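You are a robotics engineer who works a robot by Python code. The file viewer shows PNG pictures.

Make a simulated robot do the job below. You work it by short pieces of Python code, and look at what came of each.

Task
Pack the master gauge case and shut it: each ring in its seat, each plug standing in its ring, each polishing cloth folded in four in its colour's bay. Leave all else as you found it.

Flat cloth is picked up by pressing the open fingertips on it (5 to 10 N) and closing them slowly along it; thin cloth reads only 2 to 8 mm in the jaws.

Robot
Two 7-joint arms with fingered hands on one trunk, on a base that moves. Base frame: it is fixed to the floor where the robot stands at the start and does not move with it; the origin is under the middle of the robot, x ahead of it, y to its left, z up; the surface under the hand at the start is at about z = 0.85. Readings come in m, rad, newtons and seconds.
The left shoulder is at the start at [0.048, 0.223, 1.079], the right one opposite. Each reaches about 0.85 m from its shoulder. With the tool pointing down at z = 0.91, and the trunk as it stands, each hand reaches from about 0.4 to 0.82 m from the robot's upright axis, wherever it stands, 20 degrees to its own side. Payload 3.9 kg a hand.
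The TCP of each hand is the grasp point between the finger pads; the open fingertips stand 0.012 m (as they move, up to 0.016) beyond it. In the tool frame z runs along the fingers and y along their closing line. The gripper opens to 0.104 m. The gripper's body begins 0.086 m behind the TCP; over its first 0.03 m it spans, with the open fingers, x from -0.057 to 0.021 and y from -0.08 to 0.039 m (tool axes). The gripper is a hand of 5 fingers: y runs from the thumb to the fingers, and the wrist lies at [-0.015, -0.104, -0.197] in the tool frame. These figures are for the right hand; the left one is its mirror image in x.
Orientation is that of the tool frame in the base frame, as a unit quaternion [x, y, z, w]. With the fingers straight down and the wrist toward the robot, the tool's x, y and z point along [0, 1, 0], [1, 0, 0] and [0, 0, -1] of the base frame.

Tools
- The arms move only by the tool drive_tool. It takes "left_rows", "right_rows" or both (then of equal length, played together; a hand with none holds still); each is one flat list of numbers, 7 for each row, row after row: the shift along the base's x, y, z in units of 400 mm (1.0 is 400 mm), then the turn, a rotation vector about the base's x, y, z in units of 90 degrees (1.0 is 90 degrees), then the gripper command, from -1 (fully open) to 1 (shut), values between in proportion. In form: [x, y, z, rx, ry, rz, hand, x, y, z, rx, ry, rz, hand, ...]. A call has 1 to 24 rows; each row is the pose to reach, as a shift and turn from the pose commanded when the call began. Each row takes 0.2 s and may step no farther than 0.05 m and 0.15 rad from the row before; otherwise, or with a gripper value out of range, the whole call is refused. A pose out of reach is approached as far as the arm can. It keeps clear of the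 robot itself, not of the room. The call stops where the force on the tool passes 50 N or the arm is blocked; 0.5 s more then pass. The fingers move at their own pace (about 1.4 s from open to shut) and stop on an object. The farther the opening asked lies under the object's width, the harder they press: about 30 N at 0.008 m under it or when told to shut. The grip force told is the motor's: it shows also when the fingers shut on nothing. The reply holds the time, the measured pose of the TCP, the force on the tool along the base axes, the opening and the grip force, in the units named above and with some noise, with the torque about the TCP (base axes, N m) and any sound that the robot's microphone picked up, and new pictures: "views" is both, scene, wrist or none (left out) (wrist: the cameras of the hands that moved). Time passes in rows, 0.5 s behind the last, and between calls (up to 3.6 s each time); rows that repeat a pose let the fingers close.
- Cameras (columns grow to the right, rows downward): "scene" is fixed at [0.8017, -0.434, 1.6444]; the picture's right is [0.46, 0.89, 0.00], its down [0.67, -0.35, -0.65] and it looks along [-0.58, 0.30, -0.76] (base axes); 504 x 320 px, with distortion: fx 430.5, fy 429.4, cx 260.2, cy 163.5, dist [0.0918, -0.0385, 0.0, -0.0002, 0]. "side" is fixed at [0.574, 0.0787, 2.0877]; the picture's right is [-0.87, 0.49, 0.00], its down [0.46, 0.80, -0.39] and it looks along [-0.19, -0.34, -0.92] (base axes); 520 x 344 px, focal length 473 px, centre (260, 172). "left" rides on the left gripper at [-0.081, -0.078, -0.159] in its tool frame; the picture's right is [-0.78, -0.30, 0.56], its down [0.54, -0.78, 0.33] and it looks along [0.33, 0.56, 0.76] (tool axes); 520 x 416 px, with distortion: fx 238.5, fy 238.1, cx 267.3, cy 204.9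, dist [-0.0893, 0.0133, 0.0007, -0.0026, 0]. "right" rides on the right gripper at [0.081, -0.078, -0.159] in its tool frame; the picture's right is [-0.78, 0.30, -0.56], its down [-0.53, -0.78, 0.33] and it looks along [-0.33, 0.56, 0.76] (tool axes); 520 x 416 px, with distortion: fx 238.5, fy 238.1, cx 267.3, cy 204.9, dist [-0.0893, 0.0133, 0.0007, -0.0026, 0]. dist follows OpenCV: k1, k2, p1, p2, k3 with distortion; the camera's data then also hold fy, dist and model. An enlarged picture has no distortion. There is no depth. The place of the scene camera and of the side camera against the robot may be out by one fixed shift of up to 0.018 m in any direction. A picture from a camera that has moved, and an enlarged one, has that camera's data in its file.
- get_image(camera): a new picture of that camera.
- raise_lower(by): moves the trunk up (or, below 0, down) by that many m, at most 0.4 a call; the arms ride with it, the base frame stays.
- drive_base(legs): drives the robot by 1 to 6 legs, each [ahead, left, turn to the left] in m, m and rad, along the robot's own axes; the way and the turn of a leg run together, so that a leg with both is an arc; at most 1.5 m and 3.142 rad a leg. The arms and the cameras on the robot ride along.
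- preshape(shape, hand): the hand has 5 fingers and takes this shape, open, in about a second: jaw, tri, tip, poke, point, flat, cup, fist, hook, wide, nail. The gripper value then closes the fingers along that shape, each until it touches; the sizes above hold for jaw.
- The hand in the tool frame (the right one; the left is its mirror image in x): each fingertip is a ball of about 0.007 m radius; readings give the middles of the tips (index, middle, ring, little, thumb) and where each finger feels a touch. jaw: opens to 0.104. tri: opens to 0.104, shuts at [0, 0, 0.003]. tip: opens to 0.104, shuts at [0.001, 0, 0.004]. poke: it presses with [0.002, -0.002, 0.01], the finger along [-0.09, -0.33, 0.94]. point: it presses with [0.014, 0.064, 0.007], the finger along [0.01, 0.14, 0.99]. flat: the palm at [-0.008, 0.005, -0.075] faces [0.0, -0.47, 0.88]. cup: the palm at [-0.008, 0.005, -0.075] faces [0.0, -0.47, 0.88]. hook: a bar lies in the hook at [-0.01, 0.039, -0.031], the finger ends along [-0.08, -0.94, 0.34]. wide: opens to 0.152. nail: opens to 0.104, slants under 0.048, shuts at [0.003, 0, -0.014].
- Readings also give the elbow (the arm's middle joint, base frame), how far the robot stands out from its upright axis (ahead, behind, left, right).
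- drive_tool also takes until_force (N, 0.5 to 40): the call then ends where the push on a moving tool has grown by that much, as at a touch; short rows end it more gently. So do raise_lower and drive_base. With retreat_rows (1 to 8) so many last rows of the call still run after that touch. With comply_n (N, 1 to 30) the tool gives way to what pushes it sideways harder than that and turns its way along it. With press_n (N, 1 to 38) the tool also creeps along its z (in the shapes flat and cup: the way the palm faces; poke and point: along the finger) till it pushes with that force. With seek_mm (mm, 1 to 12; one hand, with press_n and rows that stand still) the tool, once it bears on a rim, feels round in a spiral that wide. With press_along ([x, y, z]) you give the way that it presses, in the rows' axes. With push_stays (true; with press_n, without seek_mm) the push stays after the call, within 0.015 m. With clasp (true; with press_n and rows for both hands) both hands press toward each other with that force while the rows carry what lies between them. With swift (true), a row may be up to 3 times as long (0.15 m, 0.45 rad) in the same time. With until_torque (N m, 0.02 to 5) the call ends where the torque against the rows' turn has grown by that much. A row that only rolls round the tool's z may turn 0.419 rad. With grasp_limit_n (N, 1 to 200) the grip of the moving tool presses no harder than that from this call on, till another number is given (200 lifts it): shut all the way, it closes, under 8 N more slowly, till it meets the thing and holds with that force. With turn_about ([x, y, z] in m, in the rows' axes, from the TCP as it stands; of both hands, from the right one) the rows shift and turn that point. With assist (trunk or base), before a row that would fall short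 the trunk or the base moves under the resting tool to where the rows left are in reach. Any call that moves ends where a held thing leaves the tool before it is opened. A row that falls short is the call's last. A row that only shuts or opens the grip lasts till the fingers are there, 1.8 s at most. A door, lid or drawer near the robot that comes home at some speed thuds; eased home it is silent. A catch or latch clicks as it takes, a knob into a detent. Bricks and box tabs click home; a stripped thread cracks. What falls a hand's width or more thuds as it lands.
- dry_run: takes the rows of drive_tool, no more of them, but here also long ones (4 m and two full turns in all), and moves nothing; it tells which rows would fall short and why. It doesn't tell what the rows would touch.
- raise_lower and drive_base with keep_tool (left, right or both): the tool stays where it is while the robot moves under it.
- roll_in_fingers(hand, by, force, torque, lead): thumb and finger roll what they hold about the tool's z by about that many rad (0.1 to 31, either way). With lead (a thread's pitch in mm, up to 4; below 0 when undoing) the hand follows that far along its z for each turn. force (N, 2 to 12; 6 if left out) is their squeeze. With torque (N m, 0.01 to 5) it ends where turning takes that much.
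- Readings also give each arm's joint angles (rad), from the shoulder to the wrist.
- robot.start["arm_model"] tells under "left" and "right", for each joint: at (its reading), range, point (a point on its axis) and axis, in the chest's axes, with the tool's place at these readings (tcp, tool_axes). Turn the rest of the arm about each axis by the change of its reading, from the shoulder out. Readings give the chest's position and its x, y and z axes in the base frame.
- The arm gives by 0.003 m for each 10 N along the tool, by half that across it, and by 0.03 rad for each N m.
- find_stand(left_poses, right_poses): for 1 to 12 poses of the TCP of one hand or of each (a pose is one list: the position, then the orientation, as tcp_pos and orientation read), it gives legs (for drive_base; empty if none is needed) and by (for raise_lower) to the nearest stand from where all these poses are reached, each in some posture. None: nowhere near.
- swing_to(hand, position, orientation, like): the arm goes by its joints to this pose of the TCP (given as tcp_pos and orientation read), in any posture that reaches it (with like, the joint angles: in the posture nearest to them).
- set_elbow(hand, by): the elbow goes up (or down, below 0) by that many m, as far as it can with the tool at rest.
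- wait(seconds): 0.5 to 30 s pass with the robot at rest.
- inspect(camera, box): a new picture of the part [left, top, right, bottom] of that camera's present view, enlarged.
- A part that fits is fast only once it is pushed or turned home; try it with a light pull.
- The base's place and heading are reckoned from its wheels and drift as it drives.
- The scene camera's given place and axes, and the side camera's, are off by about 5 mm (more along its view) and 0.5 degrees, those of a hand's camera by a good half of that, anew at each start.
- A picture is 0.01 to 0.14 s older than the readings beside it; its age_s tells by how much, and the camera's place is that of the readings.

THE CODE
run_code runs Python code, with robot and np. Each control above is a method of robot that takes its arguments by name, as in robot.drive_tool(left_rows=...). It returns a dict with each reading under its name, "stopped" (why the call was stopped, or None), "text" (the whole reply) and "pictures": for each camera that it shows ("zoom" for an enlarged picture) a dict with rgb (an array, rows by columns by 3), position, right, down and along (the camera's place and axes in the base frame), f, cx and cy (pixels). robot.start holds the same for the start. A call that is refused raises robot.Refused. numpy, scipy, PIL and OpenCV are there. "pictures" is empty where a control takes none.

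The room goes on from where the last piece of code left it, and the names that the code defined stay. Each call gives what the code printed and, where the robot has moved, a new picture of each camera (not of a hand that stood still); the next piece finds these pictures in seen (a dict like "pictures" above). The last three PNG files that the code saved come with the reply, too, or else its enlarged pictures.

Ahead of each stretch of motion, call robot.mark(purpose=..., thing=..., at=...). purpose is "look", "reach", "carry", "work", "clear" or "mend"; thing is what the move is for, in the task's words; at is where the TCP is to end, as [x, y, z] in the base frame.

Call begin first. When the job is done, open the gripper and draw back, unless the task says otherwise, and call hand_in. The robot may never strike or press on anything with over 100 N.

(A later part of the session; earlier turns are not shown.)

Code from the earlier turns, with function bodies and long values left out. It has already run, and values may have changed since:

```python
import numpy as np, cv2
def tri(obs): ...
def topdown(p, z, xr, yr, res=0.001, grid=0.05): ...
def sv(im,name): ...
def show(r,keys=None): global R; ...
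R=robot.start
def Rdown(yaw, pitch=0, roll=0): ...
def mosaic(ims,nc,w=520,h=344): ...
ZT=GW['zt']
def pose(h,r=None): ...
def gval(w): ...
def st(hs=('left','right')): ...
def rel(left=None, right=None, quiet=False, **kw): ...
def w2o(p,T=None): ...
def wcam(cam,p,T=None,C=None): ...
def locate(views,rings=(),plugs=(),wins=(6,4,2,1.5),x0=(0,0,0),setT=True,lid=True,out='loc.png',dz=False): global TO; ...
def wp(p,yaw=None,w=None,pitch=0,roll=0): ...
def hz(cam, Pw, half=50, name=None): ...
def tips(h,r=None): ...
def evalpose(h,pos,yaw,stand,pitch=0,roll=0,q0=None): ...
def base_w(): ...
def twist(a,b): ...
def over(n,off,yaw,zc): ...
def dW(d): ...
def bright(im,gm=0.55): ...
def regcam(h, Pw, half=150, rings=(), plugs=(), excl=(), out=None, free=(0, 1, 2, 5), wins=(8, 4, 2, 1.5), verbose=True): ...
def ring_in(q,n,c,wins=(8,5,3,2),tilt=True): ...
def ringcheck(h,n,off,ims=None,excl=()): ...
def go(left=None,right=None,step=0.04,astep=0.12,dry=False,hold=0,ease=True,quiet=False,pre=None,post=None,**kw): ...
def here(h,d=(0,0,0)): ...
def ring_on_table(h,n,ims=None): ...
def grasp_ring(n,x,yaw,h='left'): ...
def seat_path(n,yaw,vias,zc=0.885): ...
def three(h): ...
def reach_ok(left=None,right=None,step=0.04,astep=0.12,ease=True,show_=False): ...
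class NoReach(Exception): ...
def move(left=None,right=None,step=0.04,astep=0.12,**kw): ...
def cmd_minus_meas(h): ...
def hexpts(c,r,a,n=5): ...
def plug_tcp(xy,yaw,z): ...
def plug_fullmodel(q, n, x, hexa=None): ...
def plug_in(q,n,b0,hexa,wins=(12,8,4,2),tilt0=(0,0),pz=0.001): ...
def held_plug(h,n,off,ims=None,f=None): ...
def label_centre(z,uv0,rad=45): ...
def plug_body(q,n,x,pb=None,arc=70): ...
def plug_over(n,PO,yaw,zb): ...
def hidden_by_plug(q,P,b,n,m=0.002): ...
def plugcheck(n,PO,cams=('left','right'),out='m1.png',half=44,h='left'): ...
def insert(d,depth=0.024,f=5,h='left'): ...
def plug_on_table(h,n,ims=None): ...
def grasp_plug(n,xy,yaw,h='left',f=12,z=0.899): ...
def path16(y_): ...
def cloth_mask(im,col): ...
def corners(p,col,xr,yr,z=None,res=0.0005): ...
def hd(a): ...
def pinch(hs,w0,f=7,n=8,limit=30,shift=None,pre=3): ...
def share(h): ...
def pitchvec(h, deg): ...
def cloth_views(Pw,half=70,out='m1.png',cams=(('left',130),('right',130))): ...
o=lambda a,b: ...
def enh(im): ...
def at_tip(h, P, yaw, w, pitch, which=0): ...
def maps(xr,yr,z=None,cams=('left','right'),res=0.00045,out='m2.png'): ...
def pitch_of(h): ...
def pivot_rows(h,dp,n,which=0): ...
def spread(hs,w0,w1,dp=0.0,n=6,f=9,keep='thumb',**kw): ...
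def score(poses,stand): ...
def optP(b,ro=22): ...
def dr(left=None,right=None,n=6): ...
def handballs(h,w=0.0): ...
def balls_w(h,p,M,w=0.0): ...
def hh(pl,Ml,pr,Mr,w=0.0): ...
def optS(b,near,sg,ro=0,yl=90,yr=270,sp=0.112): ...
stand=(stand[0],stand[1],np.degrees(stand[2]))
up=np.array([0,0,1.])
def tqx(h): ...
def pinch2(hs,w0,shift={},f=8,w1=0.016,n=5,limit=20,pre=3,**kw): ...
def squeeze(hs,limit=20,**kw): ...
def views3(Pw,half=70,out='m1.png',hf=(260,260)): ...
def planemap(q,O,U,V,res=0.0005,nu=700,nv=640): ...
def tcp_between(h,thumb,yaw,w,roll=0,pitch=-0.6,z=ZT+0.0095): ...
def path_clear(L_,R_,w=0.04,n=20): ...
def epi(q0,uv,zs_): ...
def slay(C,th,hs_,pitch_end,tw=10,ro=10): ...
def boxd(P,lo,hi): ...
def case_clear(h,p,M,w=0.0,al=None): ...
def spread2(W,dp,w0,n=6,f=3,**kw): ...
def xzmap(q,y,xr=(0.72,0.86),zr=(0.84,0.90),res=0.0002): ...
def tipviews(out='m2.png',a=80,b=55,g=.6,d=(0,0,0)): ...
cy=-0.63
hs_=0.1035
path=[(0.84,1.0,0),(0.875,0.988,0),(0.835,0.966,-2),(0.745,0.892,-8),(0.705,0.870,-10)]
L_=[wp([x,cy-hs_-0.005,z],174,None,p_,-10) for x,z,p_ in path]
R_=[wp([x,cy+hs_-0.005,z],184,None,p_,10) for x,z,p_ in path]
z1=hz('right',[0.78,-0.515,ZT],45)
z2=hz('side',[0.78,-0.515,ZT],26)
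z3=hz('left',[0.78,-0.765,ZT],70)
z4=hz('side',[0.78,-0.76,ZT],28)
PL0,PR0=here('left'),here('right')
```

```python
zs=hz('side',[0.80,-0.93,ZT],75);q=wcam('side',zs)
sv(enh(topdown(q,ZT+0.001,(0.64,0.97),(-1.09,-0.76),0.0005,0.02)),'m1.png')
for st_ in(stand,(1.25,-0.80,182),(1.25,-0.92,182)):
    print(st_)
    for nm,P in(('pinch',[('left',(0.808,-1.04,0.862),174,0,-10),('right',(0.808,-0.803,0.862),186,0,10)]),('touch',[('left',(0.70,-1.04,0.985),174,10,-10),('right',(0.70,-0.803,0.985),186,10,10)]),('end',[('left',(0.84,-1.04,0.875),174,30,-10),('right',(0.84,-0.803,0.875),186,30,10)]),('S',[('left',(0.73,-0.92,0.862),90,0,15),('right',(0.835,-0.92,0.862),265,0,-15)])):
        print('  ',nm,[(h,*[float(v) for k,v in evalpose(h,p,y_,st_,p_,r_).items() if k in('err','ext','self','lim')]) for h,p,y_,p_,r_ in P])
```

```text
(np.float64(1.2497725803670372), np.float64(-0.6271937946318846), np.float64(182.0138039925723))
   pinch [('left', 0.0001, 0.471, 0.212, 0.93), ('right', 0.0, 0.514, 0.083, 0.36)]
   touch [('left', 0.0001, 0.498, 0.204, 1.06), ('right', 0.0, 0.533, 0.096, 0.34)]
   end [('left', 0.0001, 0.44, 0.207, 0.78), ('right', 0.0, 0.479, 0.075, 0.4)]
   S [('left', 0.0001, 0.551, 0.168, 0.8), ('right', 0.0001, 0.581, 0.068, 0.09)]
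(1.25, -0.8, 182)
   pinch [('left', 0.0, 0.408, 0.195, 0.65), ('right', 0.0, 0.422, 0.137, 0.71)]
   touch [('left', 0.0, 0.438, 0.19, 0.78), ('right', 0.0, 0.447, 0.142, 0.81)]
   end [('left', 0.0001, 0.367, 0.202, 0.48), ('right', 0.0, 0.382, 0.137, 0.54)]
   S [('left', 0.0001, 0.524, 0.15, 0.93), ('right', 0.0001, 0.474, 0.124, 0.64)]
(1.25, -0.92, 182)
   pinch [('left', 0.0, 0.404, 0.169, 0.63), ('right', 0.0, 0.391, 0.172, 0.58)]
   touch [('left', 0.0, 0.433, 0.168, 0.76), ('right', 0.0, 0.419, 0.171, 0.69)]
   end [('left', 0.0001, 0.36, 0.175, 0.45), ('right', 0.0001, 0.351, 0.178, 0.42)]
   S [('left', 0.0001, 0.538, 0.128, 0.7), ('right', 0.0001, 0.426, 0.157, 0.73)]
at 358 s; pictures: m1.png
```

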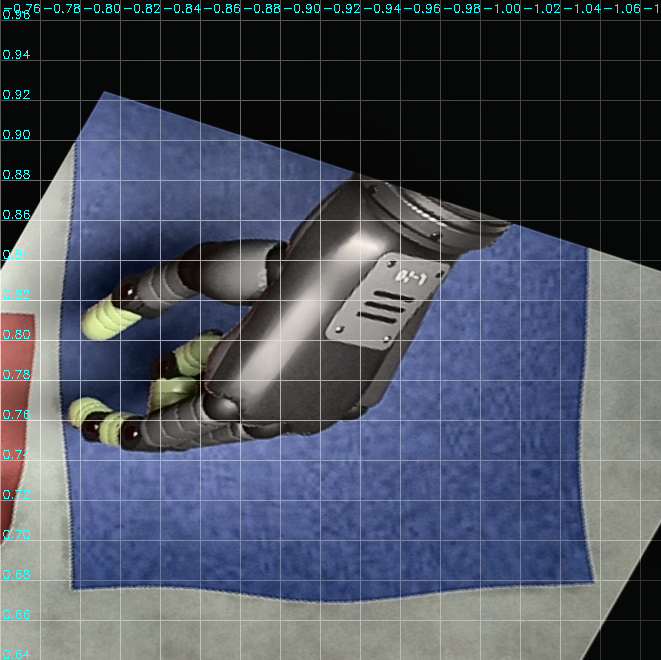

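```python
b0=base_w();b1=np.array([1.25,-0.88,np.radians(180.5)]);leg=twist(b0,b1);print(leg)
robot.mark(purpose='reach',thing='blue polishing cloth',at=w2o([0.77,-0.79,0.93]).tolist())
r=show(robot.drive_base(legs=[leg]));st()
print(base_w(),here('left'),here('right'))
pl_,pr_=[robot.get_image(camera=h)['pictures'][h] for h in('left','right')]
x=locate([('left',pl_),('right',pr_)],wins=(12,8,4,2,1.5),setT=False);print(x)
PP=maps((0.64,0.97),(-1.09,-0.72),z=ZT+0.001,cams=('left','right'),res=0.0005)
```

```text
[0.005418157770895145, 0.2527596985449571, -0.026420863900222358]
left tcp [ 0.7958 -1.0041  0.9325] yaw 168.1 z [ 0.048  0.172 -0.984] F [0.0, 0.1, -0.6] w 0.03 grip 0.0 elbow [1.0548, -1.3242, 1.1023] q [0.857, 0.689, -1.093, 1.855, 0.672, -1.15, 0.942]
right tcp [ 0.8097 -0.7883  0.9279] yaw -177.6 z [ 0.016 -0.173 -0.985] F [0.0, -0.8, -0.6] w 0.027 grip 0.0 elbow [1.0847, -0.4854, 1.0967] q [0.843, 0.689, -1.108, 1.902, 0.581, -1.215, 1.093]
robot x, y, heading: [1.2878, -0.9076, 3.116] | chest position: [1.314, -0.9119, 1.266]
[ 1.2542402  -0.88993622  3.15774016] [ 0.76669548 -1.00688236  0.9325    ] [ 0.77157847 -0.7906903   0.9279    ]
fit n=157 med=0.05 inl=0.97 [-0.0012  0.004  -0.0026]
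[-0.00116748  0.00402605 -0.00264264]
at 361 s; pictures: scene, right, left, side, loc.png, m2.png
```

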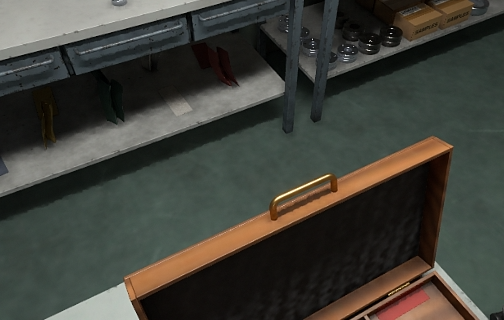

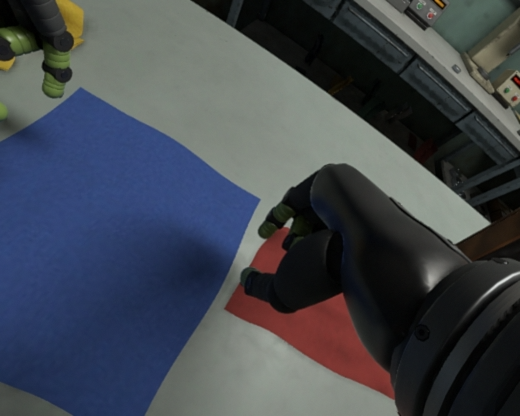

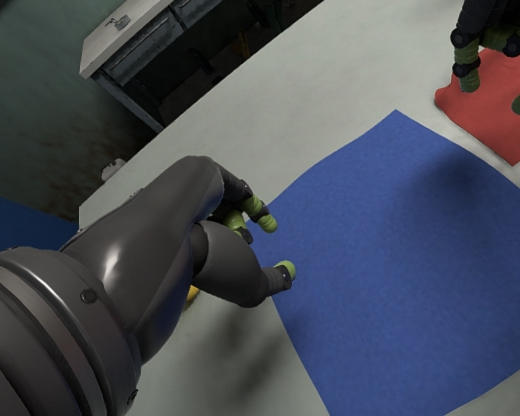

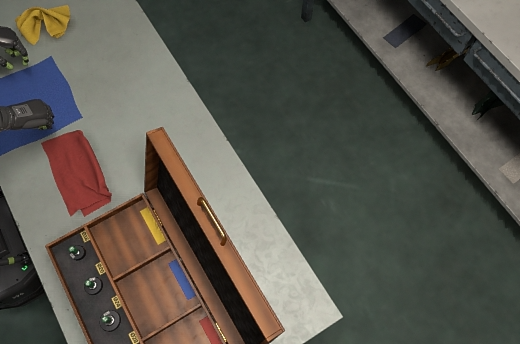

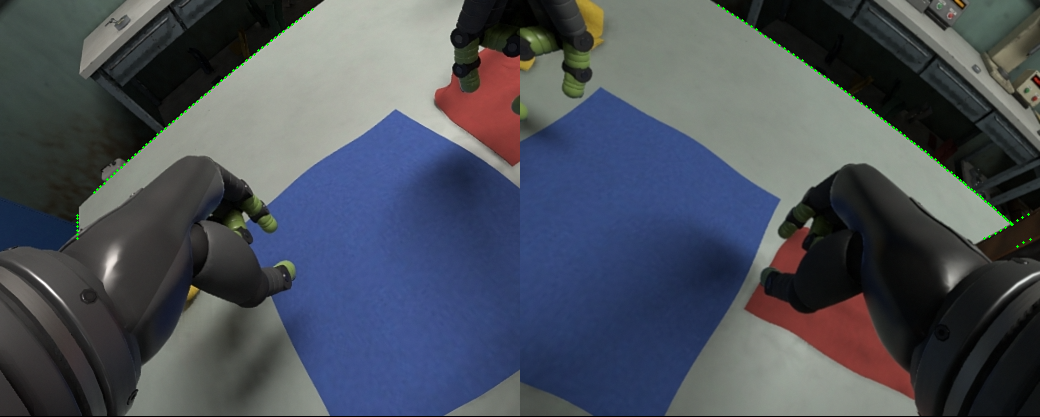

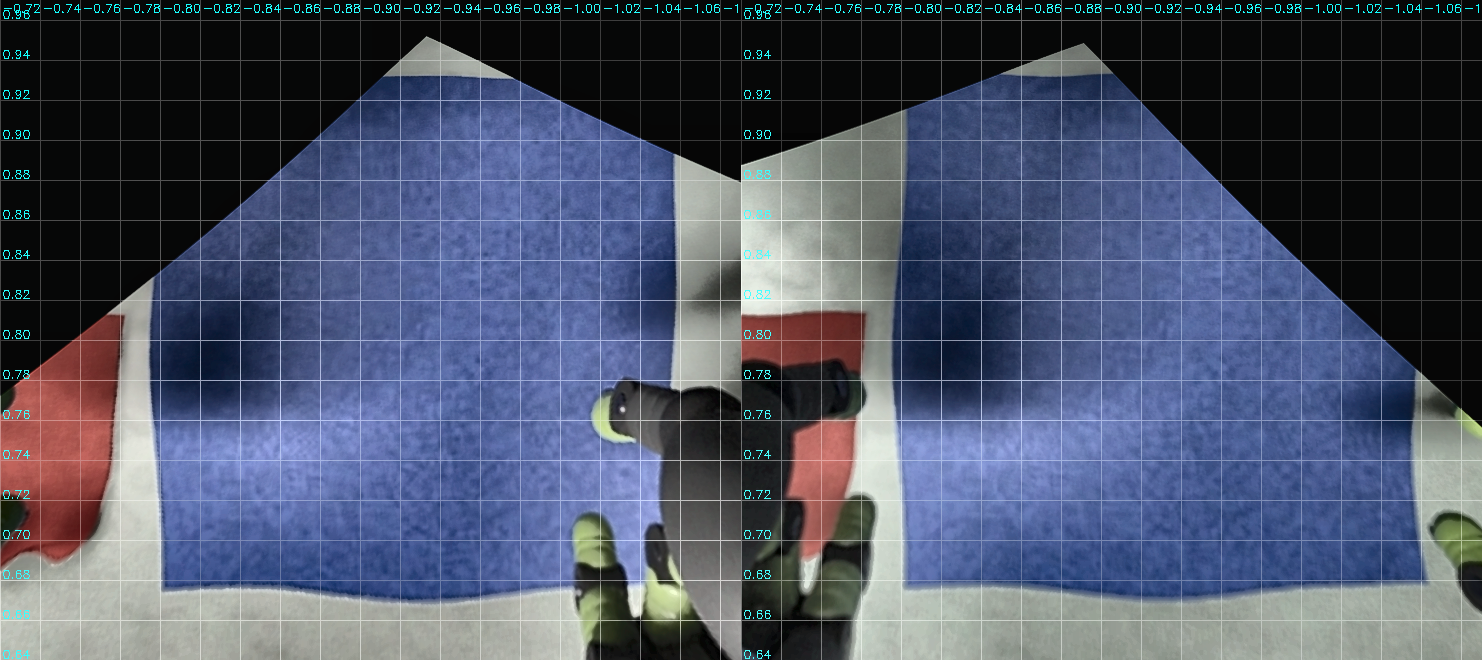

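```python
x=locate([('left',pl_),('right',pr_)],wins=(12,8,4,2,1.5),out=None)
w0=0.04
def tcp_mid(P,yaw,roll=0,pitch=-0.6,z=ZT+0.0095):
    return np.r_[P[:2],z]-Rdown(yaw,pitch,roll)@np.array([0,0,0.0033])
TL=tcp_mid((0.8045,-1.038),180,-8);TR=tcp_mid((0.8035,-0.805),180,8)
robot.mark(purpose='reach',thing='blue polishing cloth',at=w2o(TR).tolist())
L_=[wp(TL+[-0.004,0.003,0.028],178,w0,-0.6,-8),wp(TL+0.001*up,180,w0,-0.6,-8)];R_=[wp(TR+[-0.004,0.002,0.028],181,w0,-0.6,8),wp(TR+0.001*up,180,w0,-0.6,8)]
print(path_clear(L_,R_))
move(L_,R_,step=0.022,quiet=True)
g0=gval(w0);rel(left=[(0,0,0,g0)]*3,right=[(0,0,0,g0)]*3,press_n=7,press_along=[0,0,-1],quiet=True)
bal={}
def balance(h):
    p,M=pose(h);tq=np.array(R[h+'_torque'])@M;F=np.array(R[h+'_contact_force'])@M
    return (tq[0]+0.012*F[1])/max(2.0,-F[2])/abs(R[h+'_fingertips'][4][1])
for h in('left','right'):share(h);print(h,tips(h)[[0,4]].round(4),'balance',round(balance(h),2))
if max(abs(balance(h)) for h in('left','right'))<0.7:
    pinch2(['left','right'],w0,w1=0.018,n=4,pre=0,press_along=[0,0,-1])
tipviews()
```

```text
fit n=157 med=0.05 inl=0.97 [-0.0012  0.004  -0.0026]
TO [-0.0692 -0.0293  0.0391] robot in world [ 1.2531 -0.8859] 3.1551
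0.052339583581955965
left F tool [-0.7 -0.5 -7. ] torque tool [-0.003 -0.01  -0.02 ] tips z [0.8582 0.859 ] [-0.0005, 0.0229, 0.0027] [-0.0002, -0.0232, 0.002] None
left [[ 0.7842 -1.0364  0.8582]
 [ 0.8303 -1.0368  0.859 ]] balance -0.06
right F tool [ 1.9  0.1 -8.2] torque tool [ 0.007 -0.01  -0.05 ] tips z [0.8579 0.8586] [0.0002, 0.0267, 0.0045] [0.0005, -0.0277, 0.004] None
right [[ 0.7775 -0.8052  0.8579]
 [ 0.8319 -0.8053  0.8586]] balance 0.03
left F tool [-1.5 -0.5 -6.2] torque tool [ 0.059  0.017 -0.018] tips z [0.8574 0.8585] [-0.0021, 0.0071, 0.0024] [-0.0017, -0.0087, 0.0014] None
left [ 0.8061 -1.0358  0.8596] -0.57 w 0.0149
right F tool [ 0.2 -0.4 -6.6] torque tool [0. 0. 0.] tips z [0.8586 0.8592] [0.0022, 0.0073, 0.0012] [0.0012, -0.0067, 0.0005] None
right [ 0.8041 -0.8069  0.8595] -0.32 w 0.0152
at 367 s; pictures: scene, right, left, side, m2.png
```

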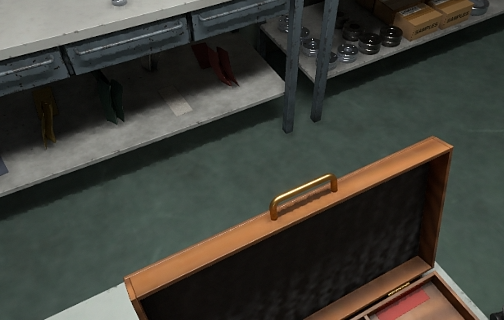

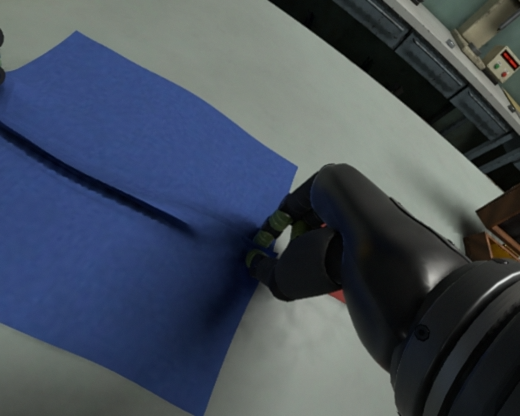

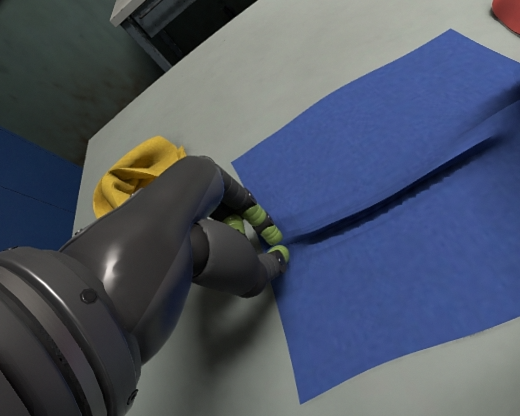

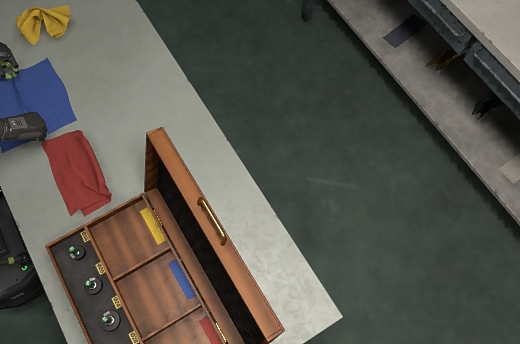

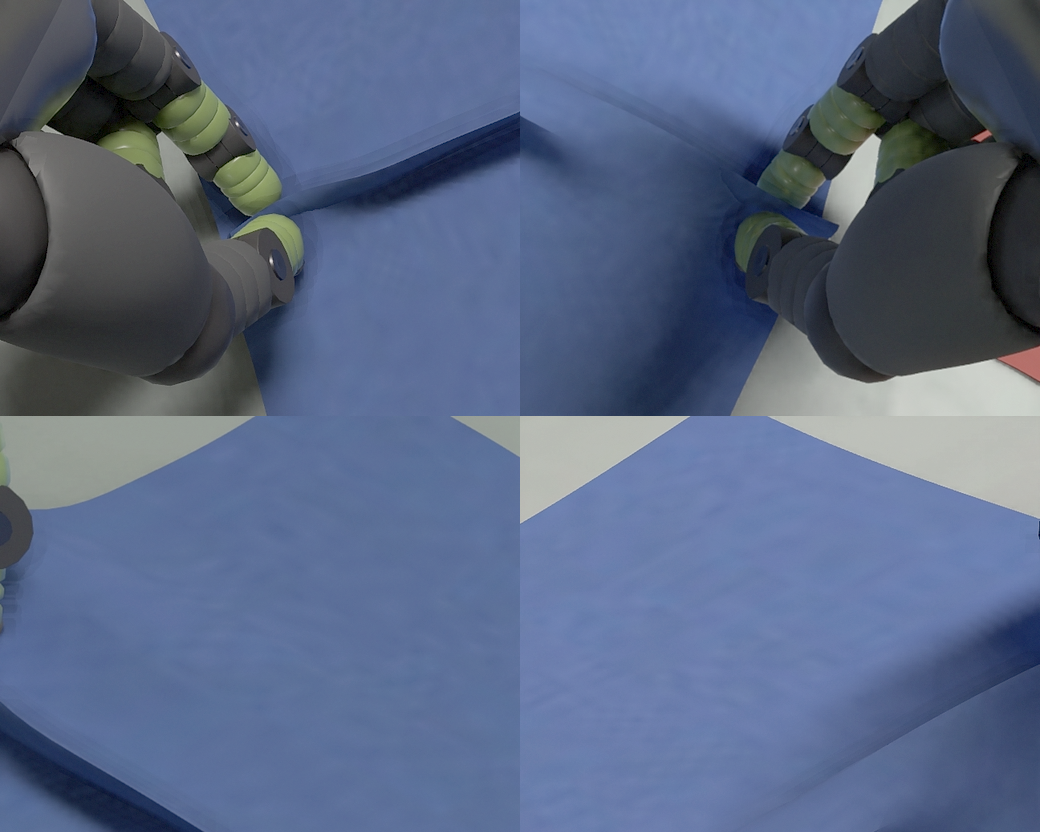

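```python
PP=maps((0.66,0.95),(-1.08,-0.76),z=ZT+0.001,cams=('side','left','right'),res=0.0006)
sv(mosaic([enh(hz(h,here(h),45)['rgb']) for h in('left','right')]+[enh(hz('side',here('left'),30)['rgb'])],3,h=416),'m1.png')
```

```text
at 367 s; pictures: m2.png, m1.png
```

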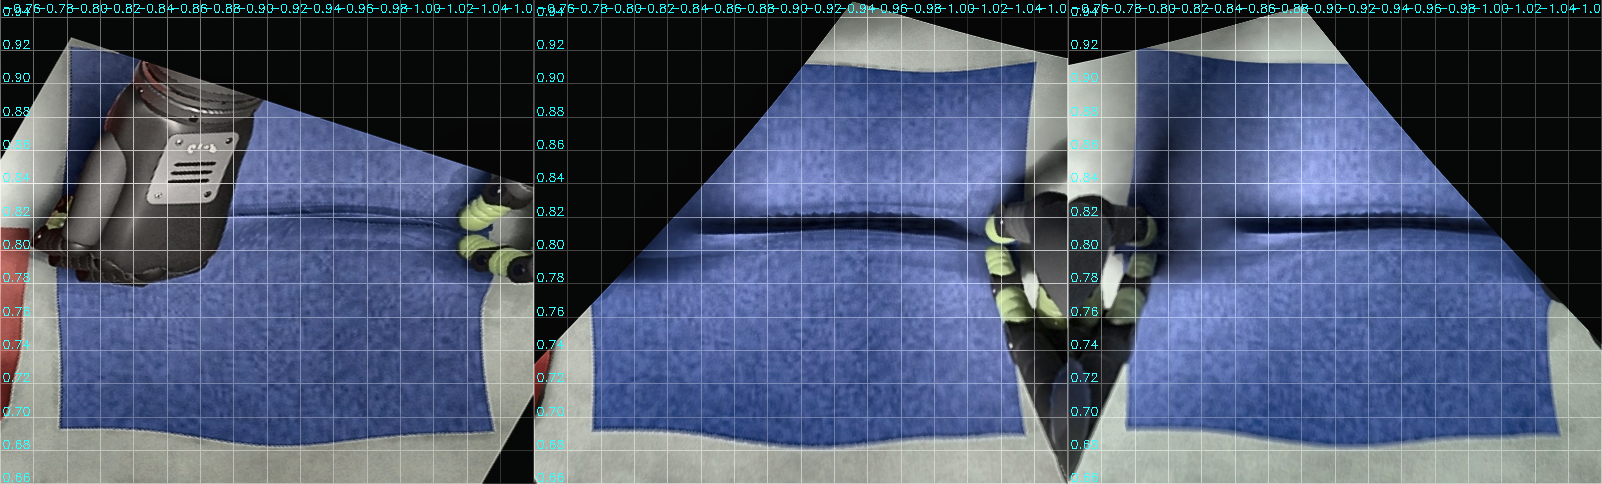

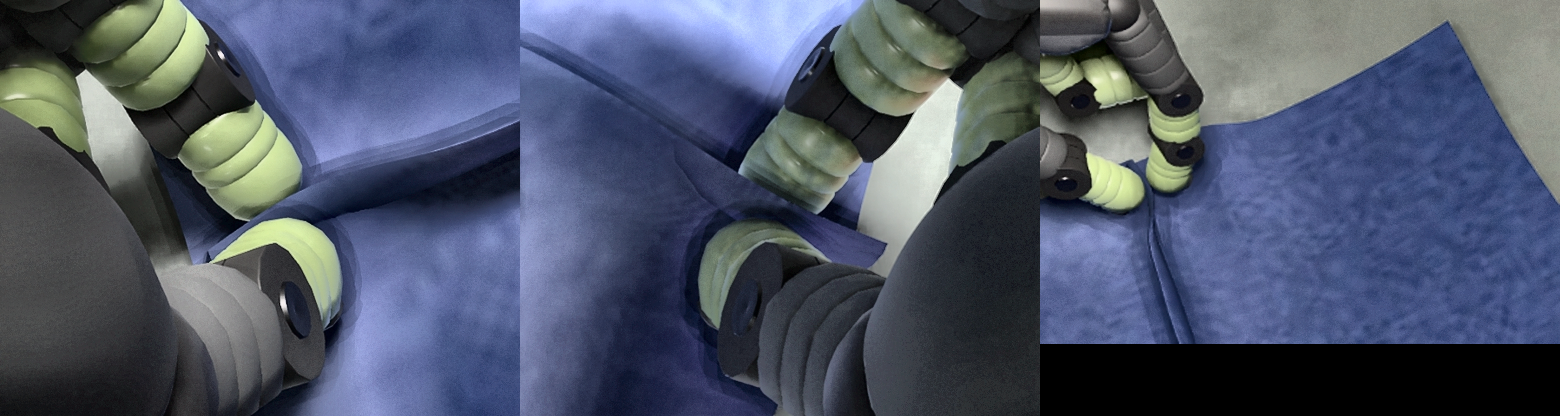

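```python
squeeze(['left','right'],press_along=[0,0,-1])
PL0,PR0=here('left'),here('right');yl,yr=PL0[1],PR0[1]
robot.mark(purpose='work',thing='blue polishing cloth',at=w2o([0.70,yr,1.0]).tolist())
path=[(0.805,0.885,0),(0.795,0.95,0),(0.755,0.998,2),(0.695,1.0,6)]
go([wp([x,yl,z],180,None,p_,-8) for x,z,p_ in path],[wp([x,yr,z],180,None,p_,8) for x,z,p_ in path],step=0.022)
zl=hz('left',[0.70,-0.92,0.93],150);zr=hz('right',[0.70,-0.92,0.93],150);zs=hz('side',[0.70,-0.92,0.93],65)
sv(mosaic([bright(zl['rgb'],.5),bright(zr['rgb'],.5),bright(zs['rgb'],.6)],3,h=417),'m1.png')
```

```text
left F tool [-0.5 -1.2 -5. ] torque tool [ 0.049 -0.012 -0.007] tips z [0.8564 0.8567] [-0.001, 0.0068, 0.0029] [-0.0007, -0.007, 0.0027] None
left [ 0.8073 -1.0359  0.8592] w 0.007 19.7
right F tool [ 1.1 -0.2 -4.8] torque tool [-0.002  0.03   0.02 ] tips z [0.8576 0.8593] [0.0004, 0.007, 0.0033] [0.0007, -0.0075, 0.0017] None
right [ 0.8037 -0.8058  0.8608] w 0.0073 19.6
left tcp [ 0.7228 -1.0352  0.9952] yaw 177.6 z [-0.095  0.143 -0.985] F [0.4, 0.9, 0.6] w 0.0053 grip 20.3 elbow [1.0345, -1.3115, 1.1179] q [0.949, 0.651, -0.991, 1.758, 0.602, -1.234, 0.963]
right tcp [ 0.7326 -0.8032  0.9953] yaw 177.7 z [-0.105 -0.129 -0.986] F [0.6, 0.3, 0.7] w 0.0057 grip 20.2 elbow [1.0374, -0.5329, 1.1112] q [0.976, 0.52, -1.035, 1.737, 0.515, -1.325, 1.052]
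left joints allow a turn about the tool's z of: [2.618, -2.793] | right joints allow a turn about the tool's z of: [2.618, -2.618] | robot x, y, heading: [1.2878, -0.9076, 3.116] | chest position: [1.3119, -0.9122, 1.2644]
at 373 s; pictures: scene, right, left, side, m1.png
```

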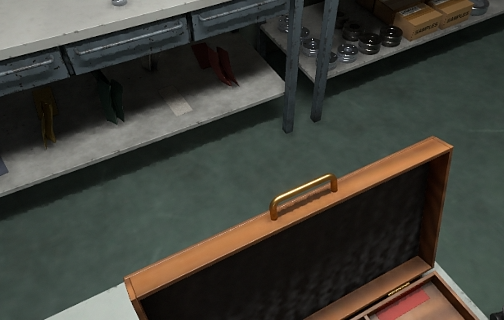

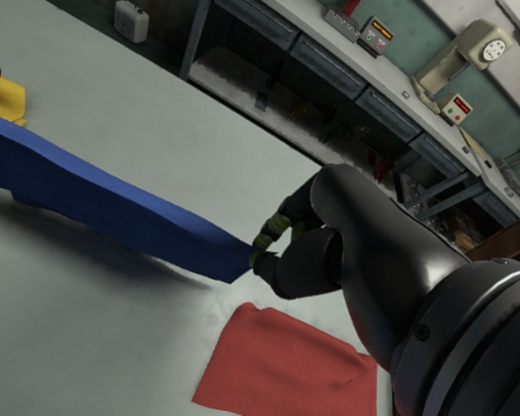

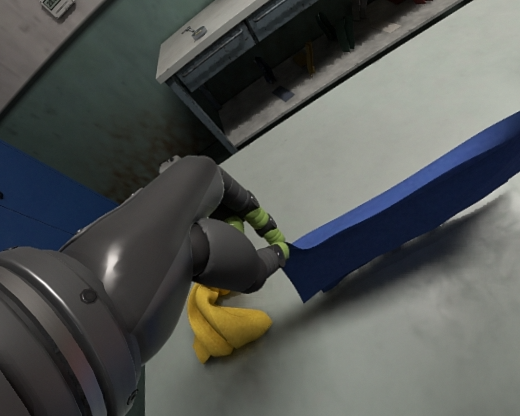

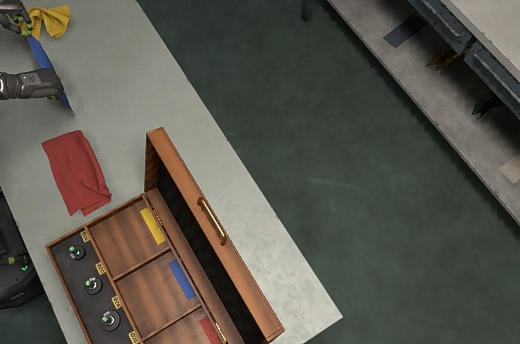

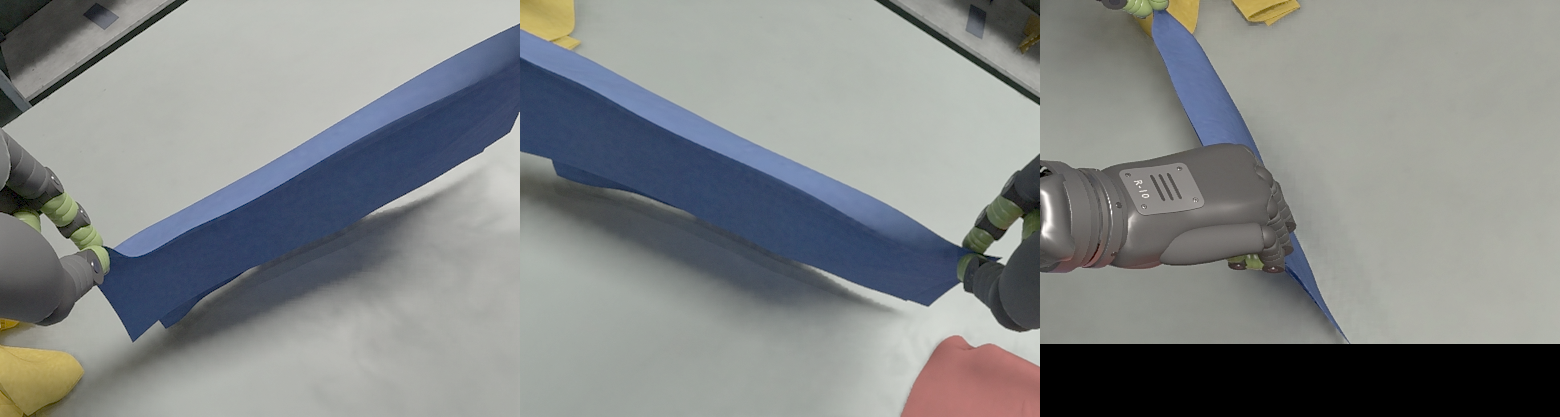

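```python
ql,qr=wcam('left',zl),wcam('right',zr)
print(tri([(ql,(166,328)),(qr,(37,175))]),tri([(ql,(510,131)),(qr,(408,305))]))
sv(mosaic([enh(hz('left',[0.70,-1.03,0.865],45)['rgb']),enh(hz('right',[0.70,-1.03,0.865],45)['rgb']),enh(hz('right',[0.70,-0.80,0.865],45)['rgb'])],3,h=416),'m1.png')
```

```text
(array([ 0.70628285, -1.04221459,  0.85512682]), [0.0006, 0.0006]) (array([ 0.68708438, -0.78519268,  0.8710581 ]), [0.0003, 0.0003])
at 375 s; pictures: m1.png
```

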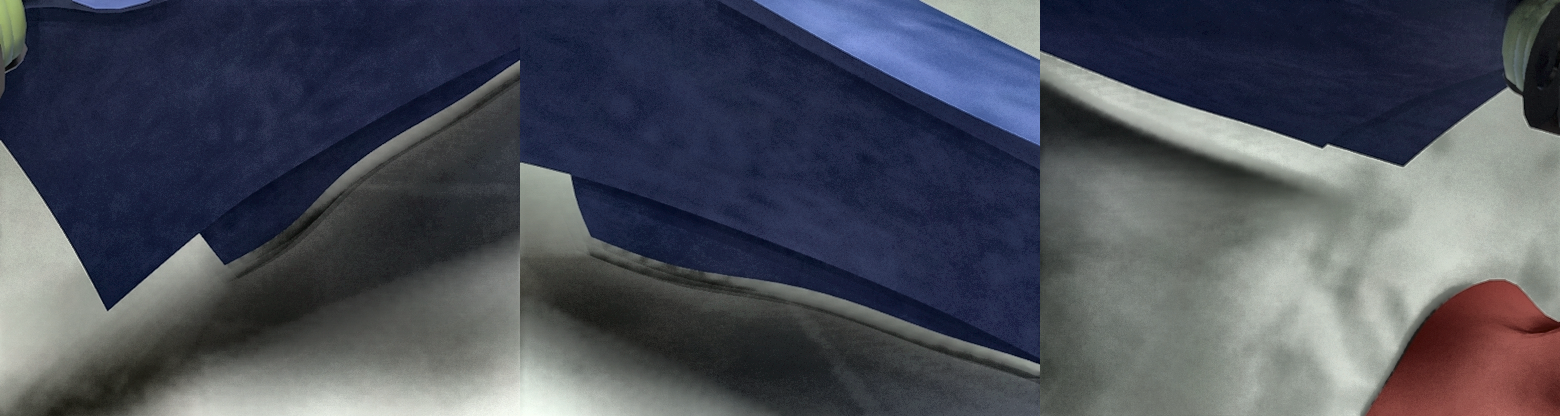

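```python
path=[(0.722,0.989,8),(0.757,0.970,12),(0.832,0.905,24),(0.868,0.879,30)]
robot.mark(purpose='work',thing='blue polishing cloth',at=w2o([path[-1][0],yr,path[-1][1]]).tolist())
L_=[wp([x,yl,z],180,None,p_,-8) for x,z,p_ in path];R_=[wp([x,yr,z],180,None,p_,8) for x,z,p_ in path]
move(L_,R_,step=0.018)
PP=maps((0.68,0.92),(-1.08,-0.76),z=ZT+0.002,cams=('side','left','right'),res=0.0006)
views3([0.80,-0.92,0.86],60,hf=(200,200))
```

```text
left tcp [ 0.8964 -1.0453  0.8813] yaw 177.9 z [-0.492  0.156 -0.857] F [0.6, -0.1, -0.6] w 0.0037 grip 20.5 elbow [1.2009, -1.3705, 1.0462] q [0.237, 0.86, -1.129, 2.175, -0.62, -1.047, 1.593]
right tcp [ 0.9076 -0.8124  0.8797] yaw 177.9 z [-0.501 -0.12  -0.857] F [-0.7, -0.1, -0.3] w 0.0056 grip 20.0 elbow [1.185, -0.4883, 1.0233] q [0.384, 0.698, -1.328, 2.133, -0.635, -1.237, 1.597]
left joints allow a turn about the tool's z of: [1.92, -2.094] | right joints allow a turn about the tool's z of: [1.745, -2.094] | robot x, y, heading: [1.2878, -0.9076, 3.116] | chest position: [1.316, -0.9133, 1.2645]
at 380 s; pictures: scene, right, left, side, m2.png, m1.png
```

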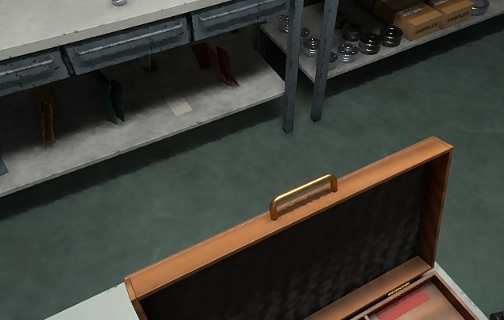

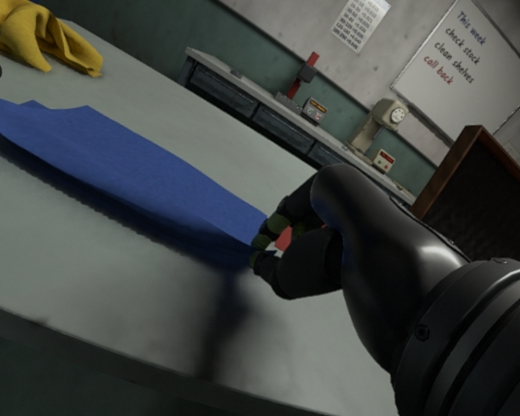

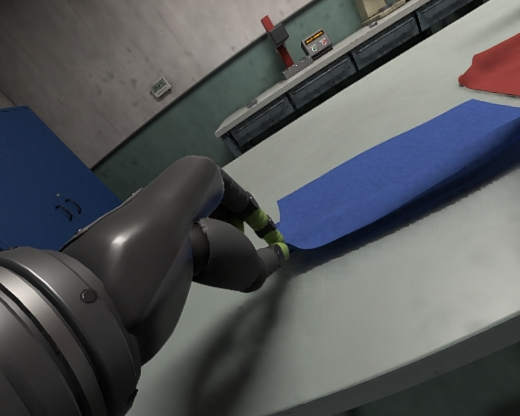

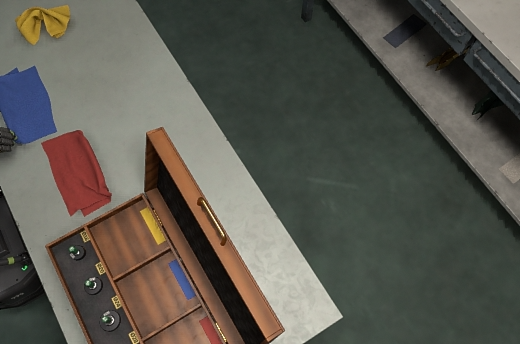

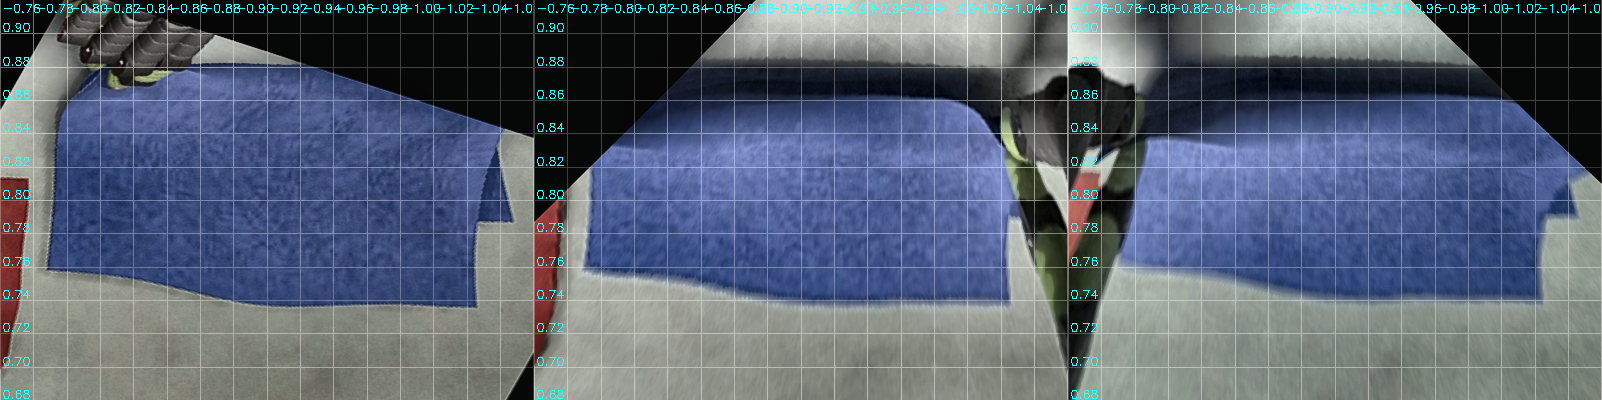

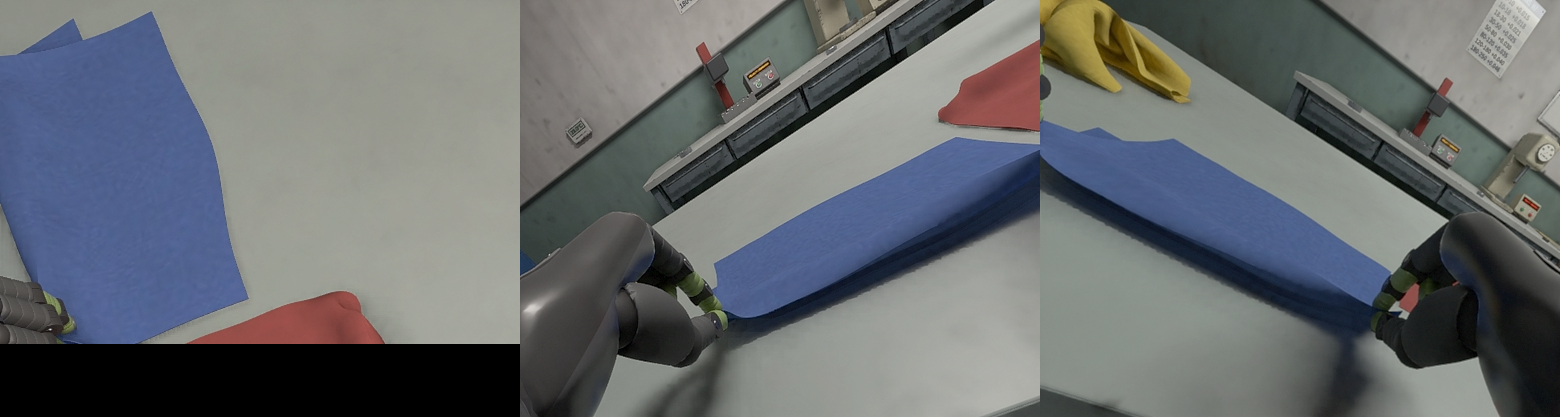

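```python
path=[(0.880,0.869,27),(0.90,0.866,25)]
robot.mark(purpose='work',thing='blue polishing cloth',at=w2o([path[-1][0],yr,path[-1][1]]).tolist())
L_=[wp([x,yl,z],180,None,p_,-8) for x,z,p_ in path];R_=[wp([x,yr,z],180,None,p_,8) for x,z,p_ in path]
move(L_,R_,step=0.012)
PP=maps((0.70,0.94),(-1.08,-0.76),z=ZT+0.002,cams=('side','left','right'),res=0.0006)
sv(mosaic([enh(hz(h,here(h,(-0.02,0,-0.01)),90)['rgb']) for h in('left','right')]+[enh(hz('side',[0.83,-1.05,ZT],35)['rgb'])],3,h=416),'m1.png')
```

```text
left tcp [ 0.9305 -1.0424  0.8668] yaw 178.0 z [-0.419  0.154 -0.895] F [0.5, 0.1, 0.0] w 0.0033 grip 19.8 elbow [1.2118, -1.3683, 1.0452] q [0.185, 0.867, -1.145, 2.224, -0.585, -1.091, 1.566]
right tcp [ 0.9388 -0.8133  0.8663] yaw 177.8 z [-0.423 -0.127 -0.897] F [-0.6, 0.2, 0.4] w 0.0055 grip 19.2 elbow [1.1955, -0.4871, 1.0196] q [0.34, 0.705, -1.333, 2.176, -0.585, -1.271, 1.574]
left joints allow a turn about the tool's z of: [1.92, -1.92] | right joints allow a turn about the tool's z of: [1.745, -1.92] | robot x, y, heading: [1.2878, -0.9076, 3.116] | chest position: [1.3164, -0.9133, 1.2644]
at 383 s; pictures: scene, right, left, side, m2.png, m1.png
```

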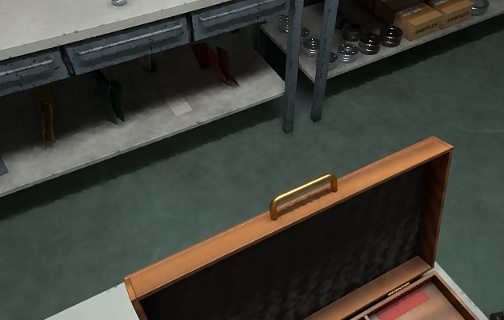

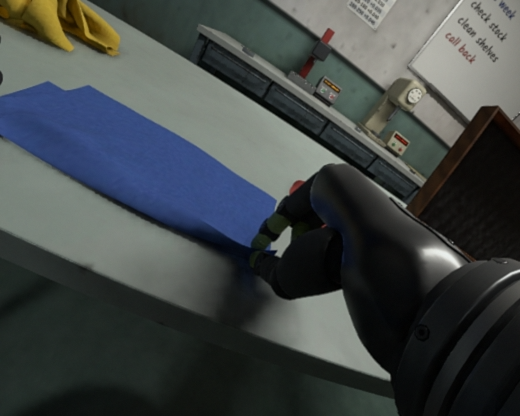

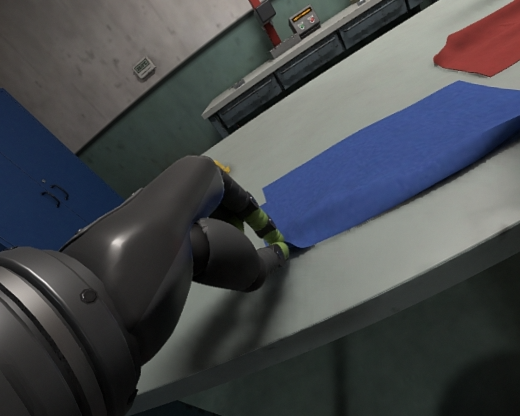

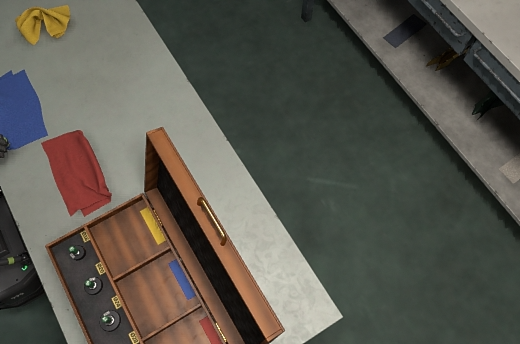

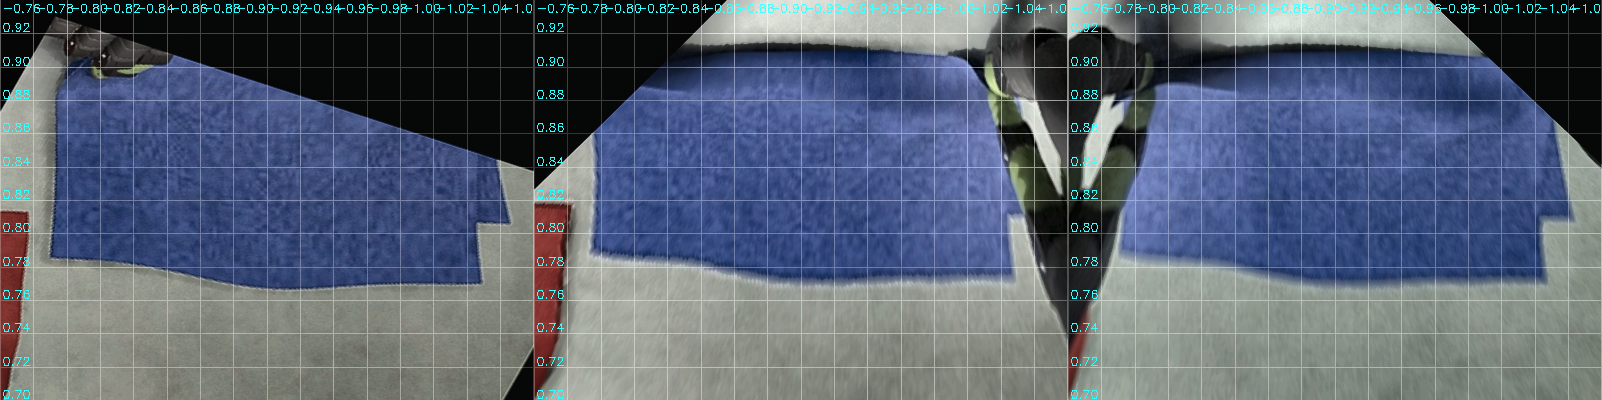

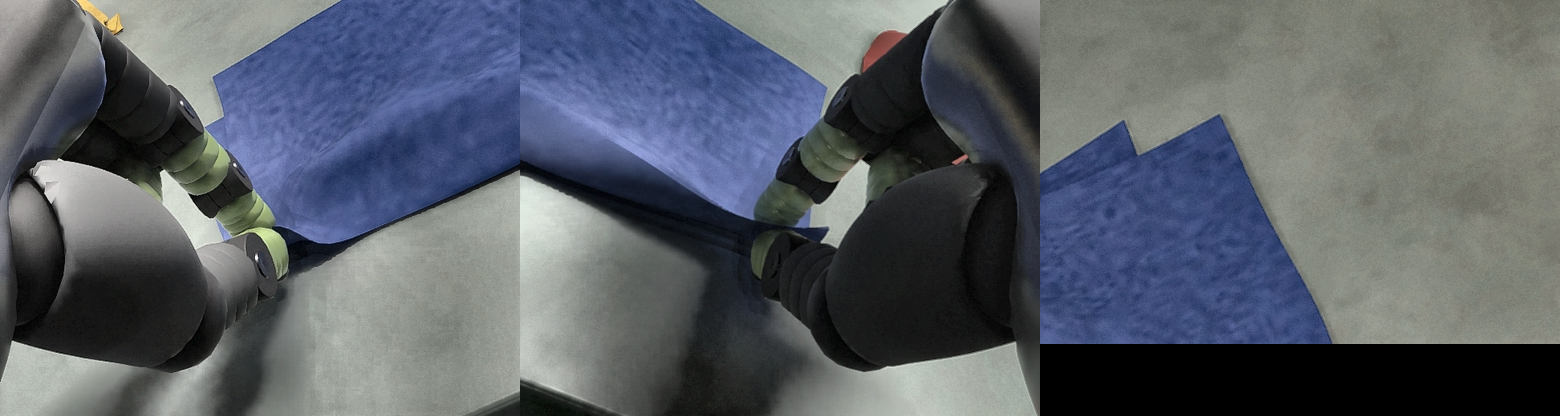

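```python
path=[(0.885,0.90,20),(0.872,0.97,8),(0.875,1.008,0)]
robot.mark(purpose='mend',thing='blue polishing cloth',at=w2o([path[-1][0],yr,path[-1][1]]).tolist())
L_=[wp([x,yl,z],180,None,p_,-8) for x,z,p_ in path];R_=[wp([x,yr,z],180,None,p_,8) for x,z,p_ in path]
move(L_,R_,step=0.022)
ZZ={'l-':hz('left',[0.875,-1.04,0.88],60),'r-':hz('right',[0.875,-1.04,0.88],50),'r+':hz('right',[0.875,-0.80,0.88],60),'l+':hz('left',[0.875,-0.80,0.88],50)}
sv(mosaic([enh(z['rgb']) for z in ZZ.values()],2,h=417),'m1.png');print(here('left'),here('right'))
```

```text
left tcp [ 0.9017 -1.0434  1.0082] yaw 177.6 z [ 0.013  0.137 -0.991] F [-0.4, -0.6, -0.7] w 0.0029 grip 19.7 elbow [1.0957, -1.3627, 1.1051] q [0.744, 0.831, -0.901, 2.368, 0.62, -1.587, 1.206]
right tcp [ 0.9105 -0.8152  1.0066] yaw 177.3 z [-0.005 -0.142 -0.99 ] F [0.8, 0.2, -0.3] w 0.0051 grip 20.7 elbow [1.0836, -0.5108, 1.0734] q [0.771, 0.6, -0.976, 2.33, 0.487, -1.754, 1.274]
left joints allow a turn about the tool's z of: [4.189, -1.571] | right joints allow a turn about the tool's z of: [1.396, -4.363] | robot x, y, heading: [1.2878, -0.9076, 3.116] | chest position: [1.3156, -0.913, 1.2663]
[ 0.87257587 -1.0366981   1.0082    ] [ 0.87244936 -0.80832852  1.0066    ]
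at 386 s; pictures: scene, right, left, side, m1.png
```

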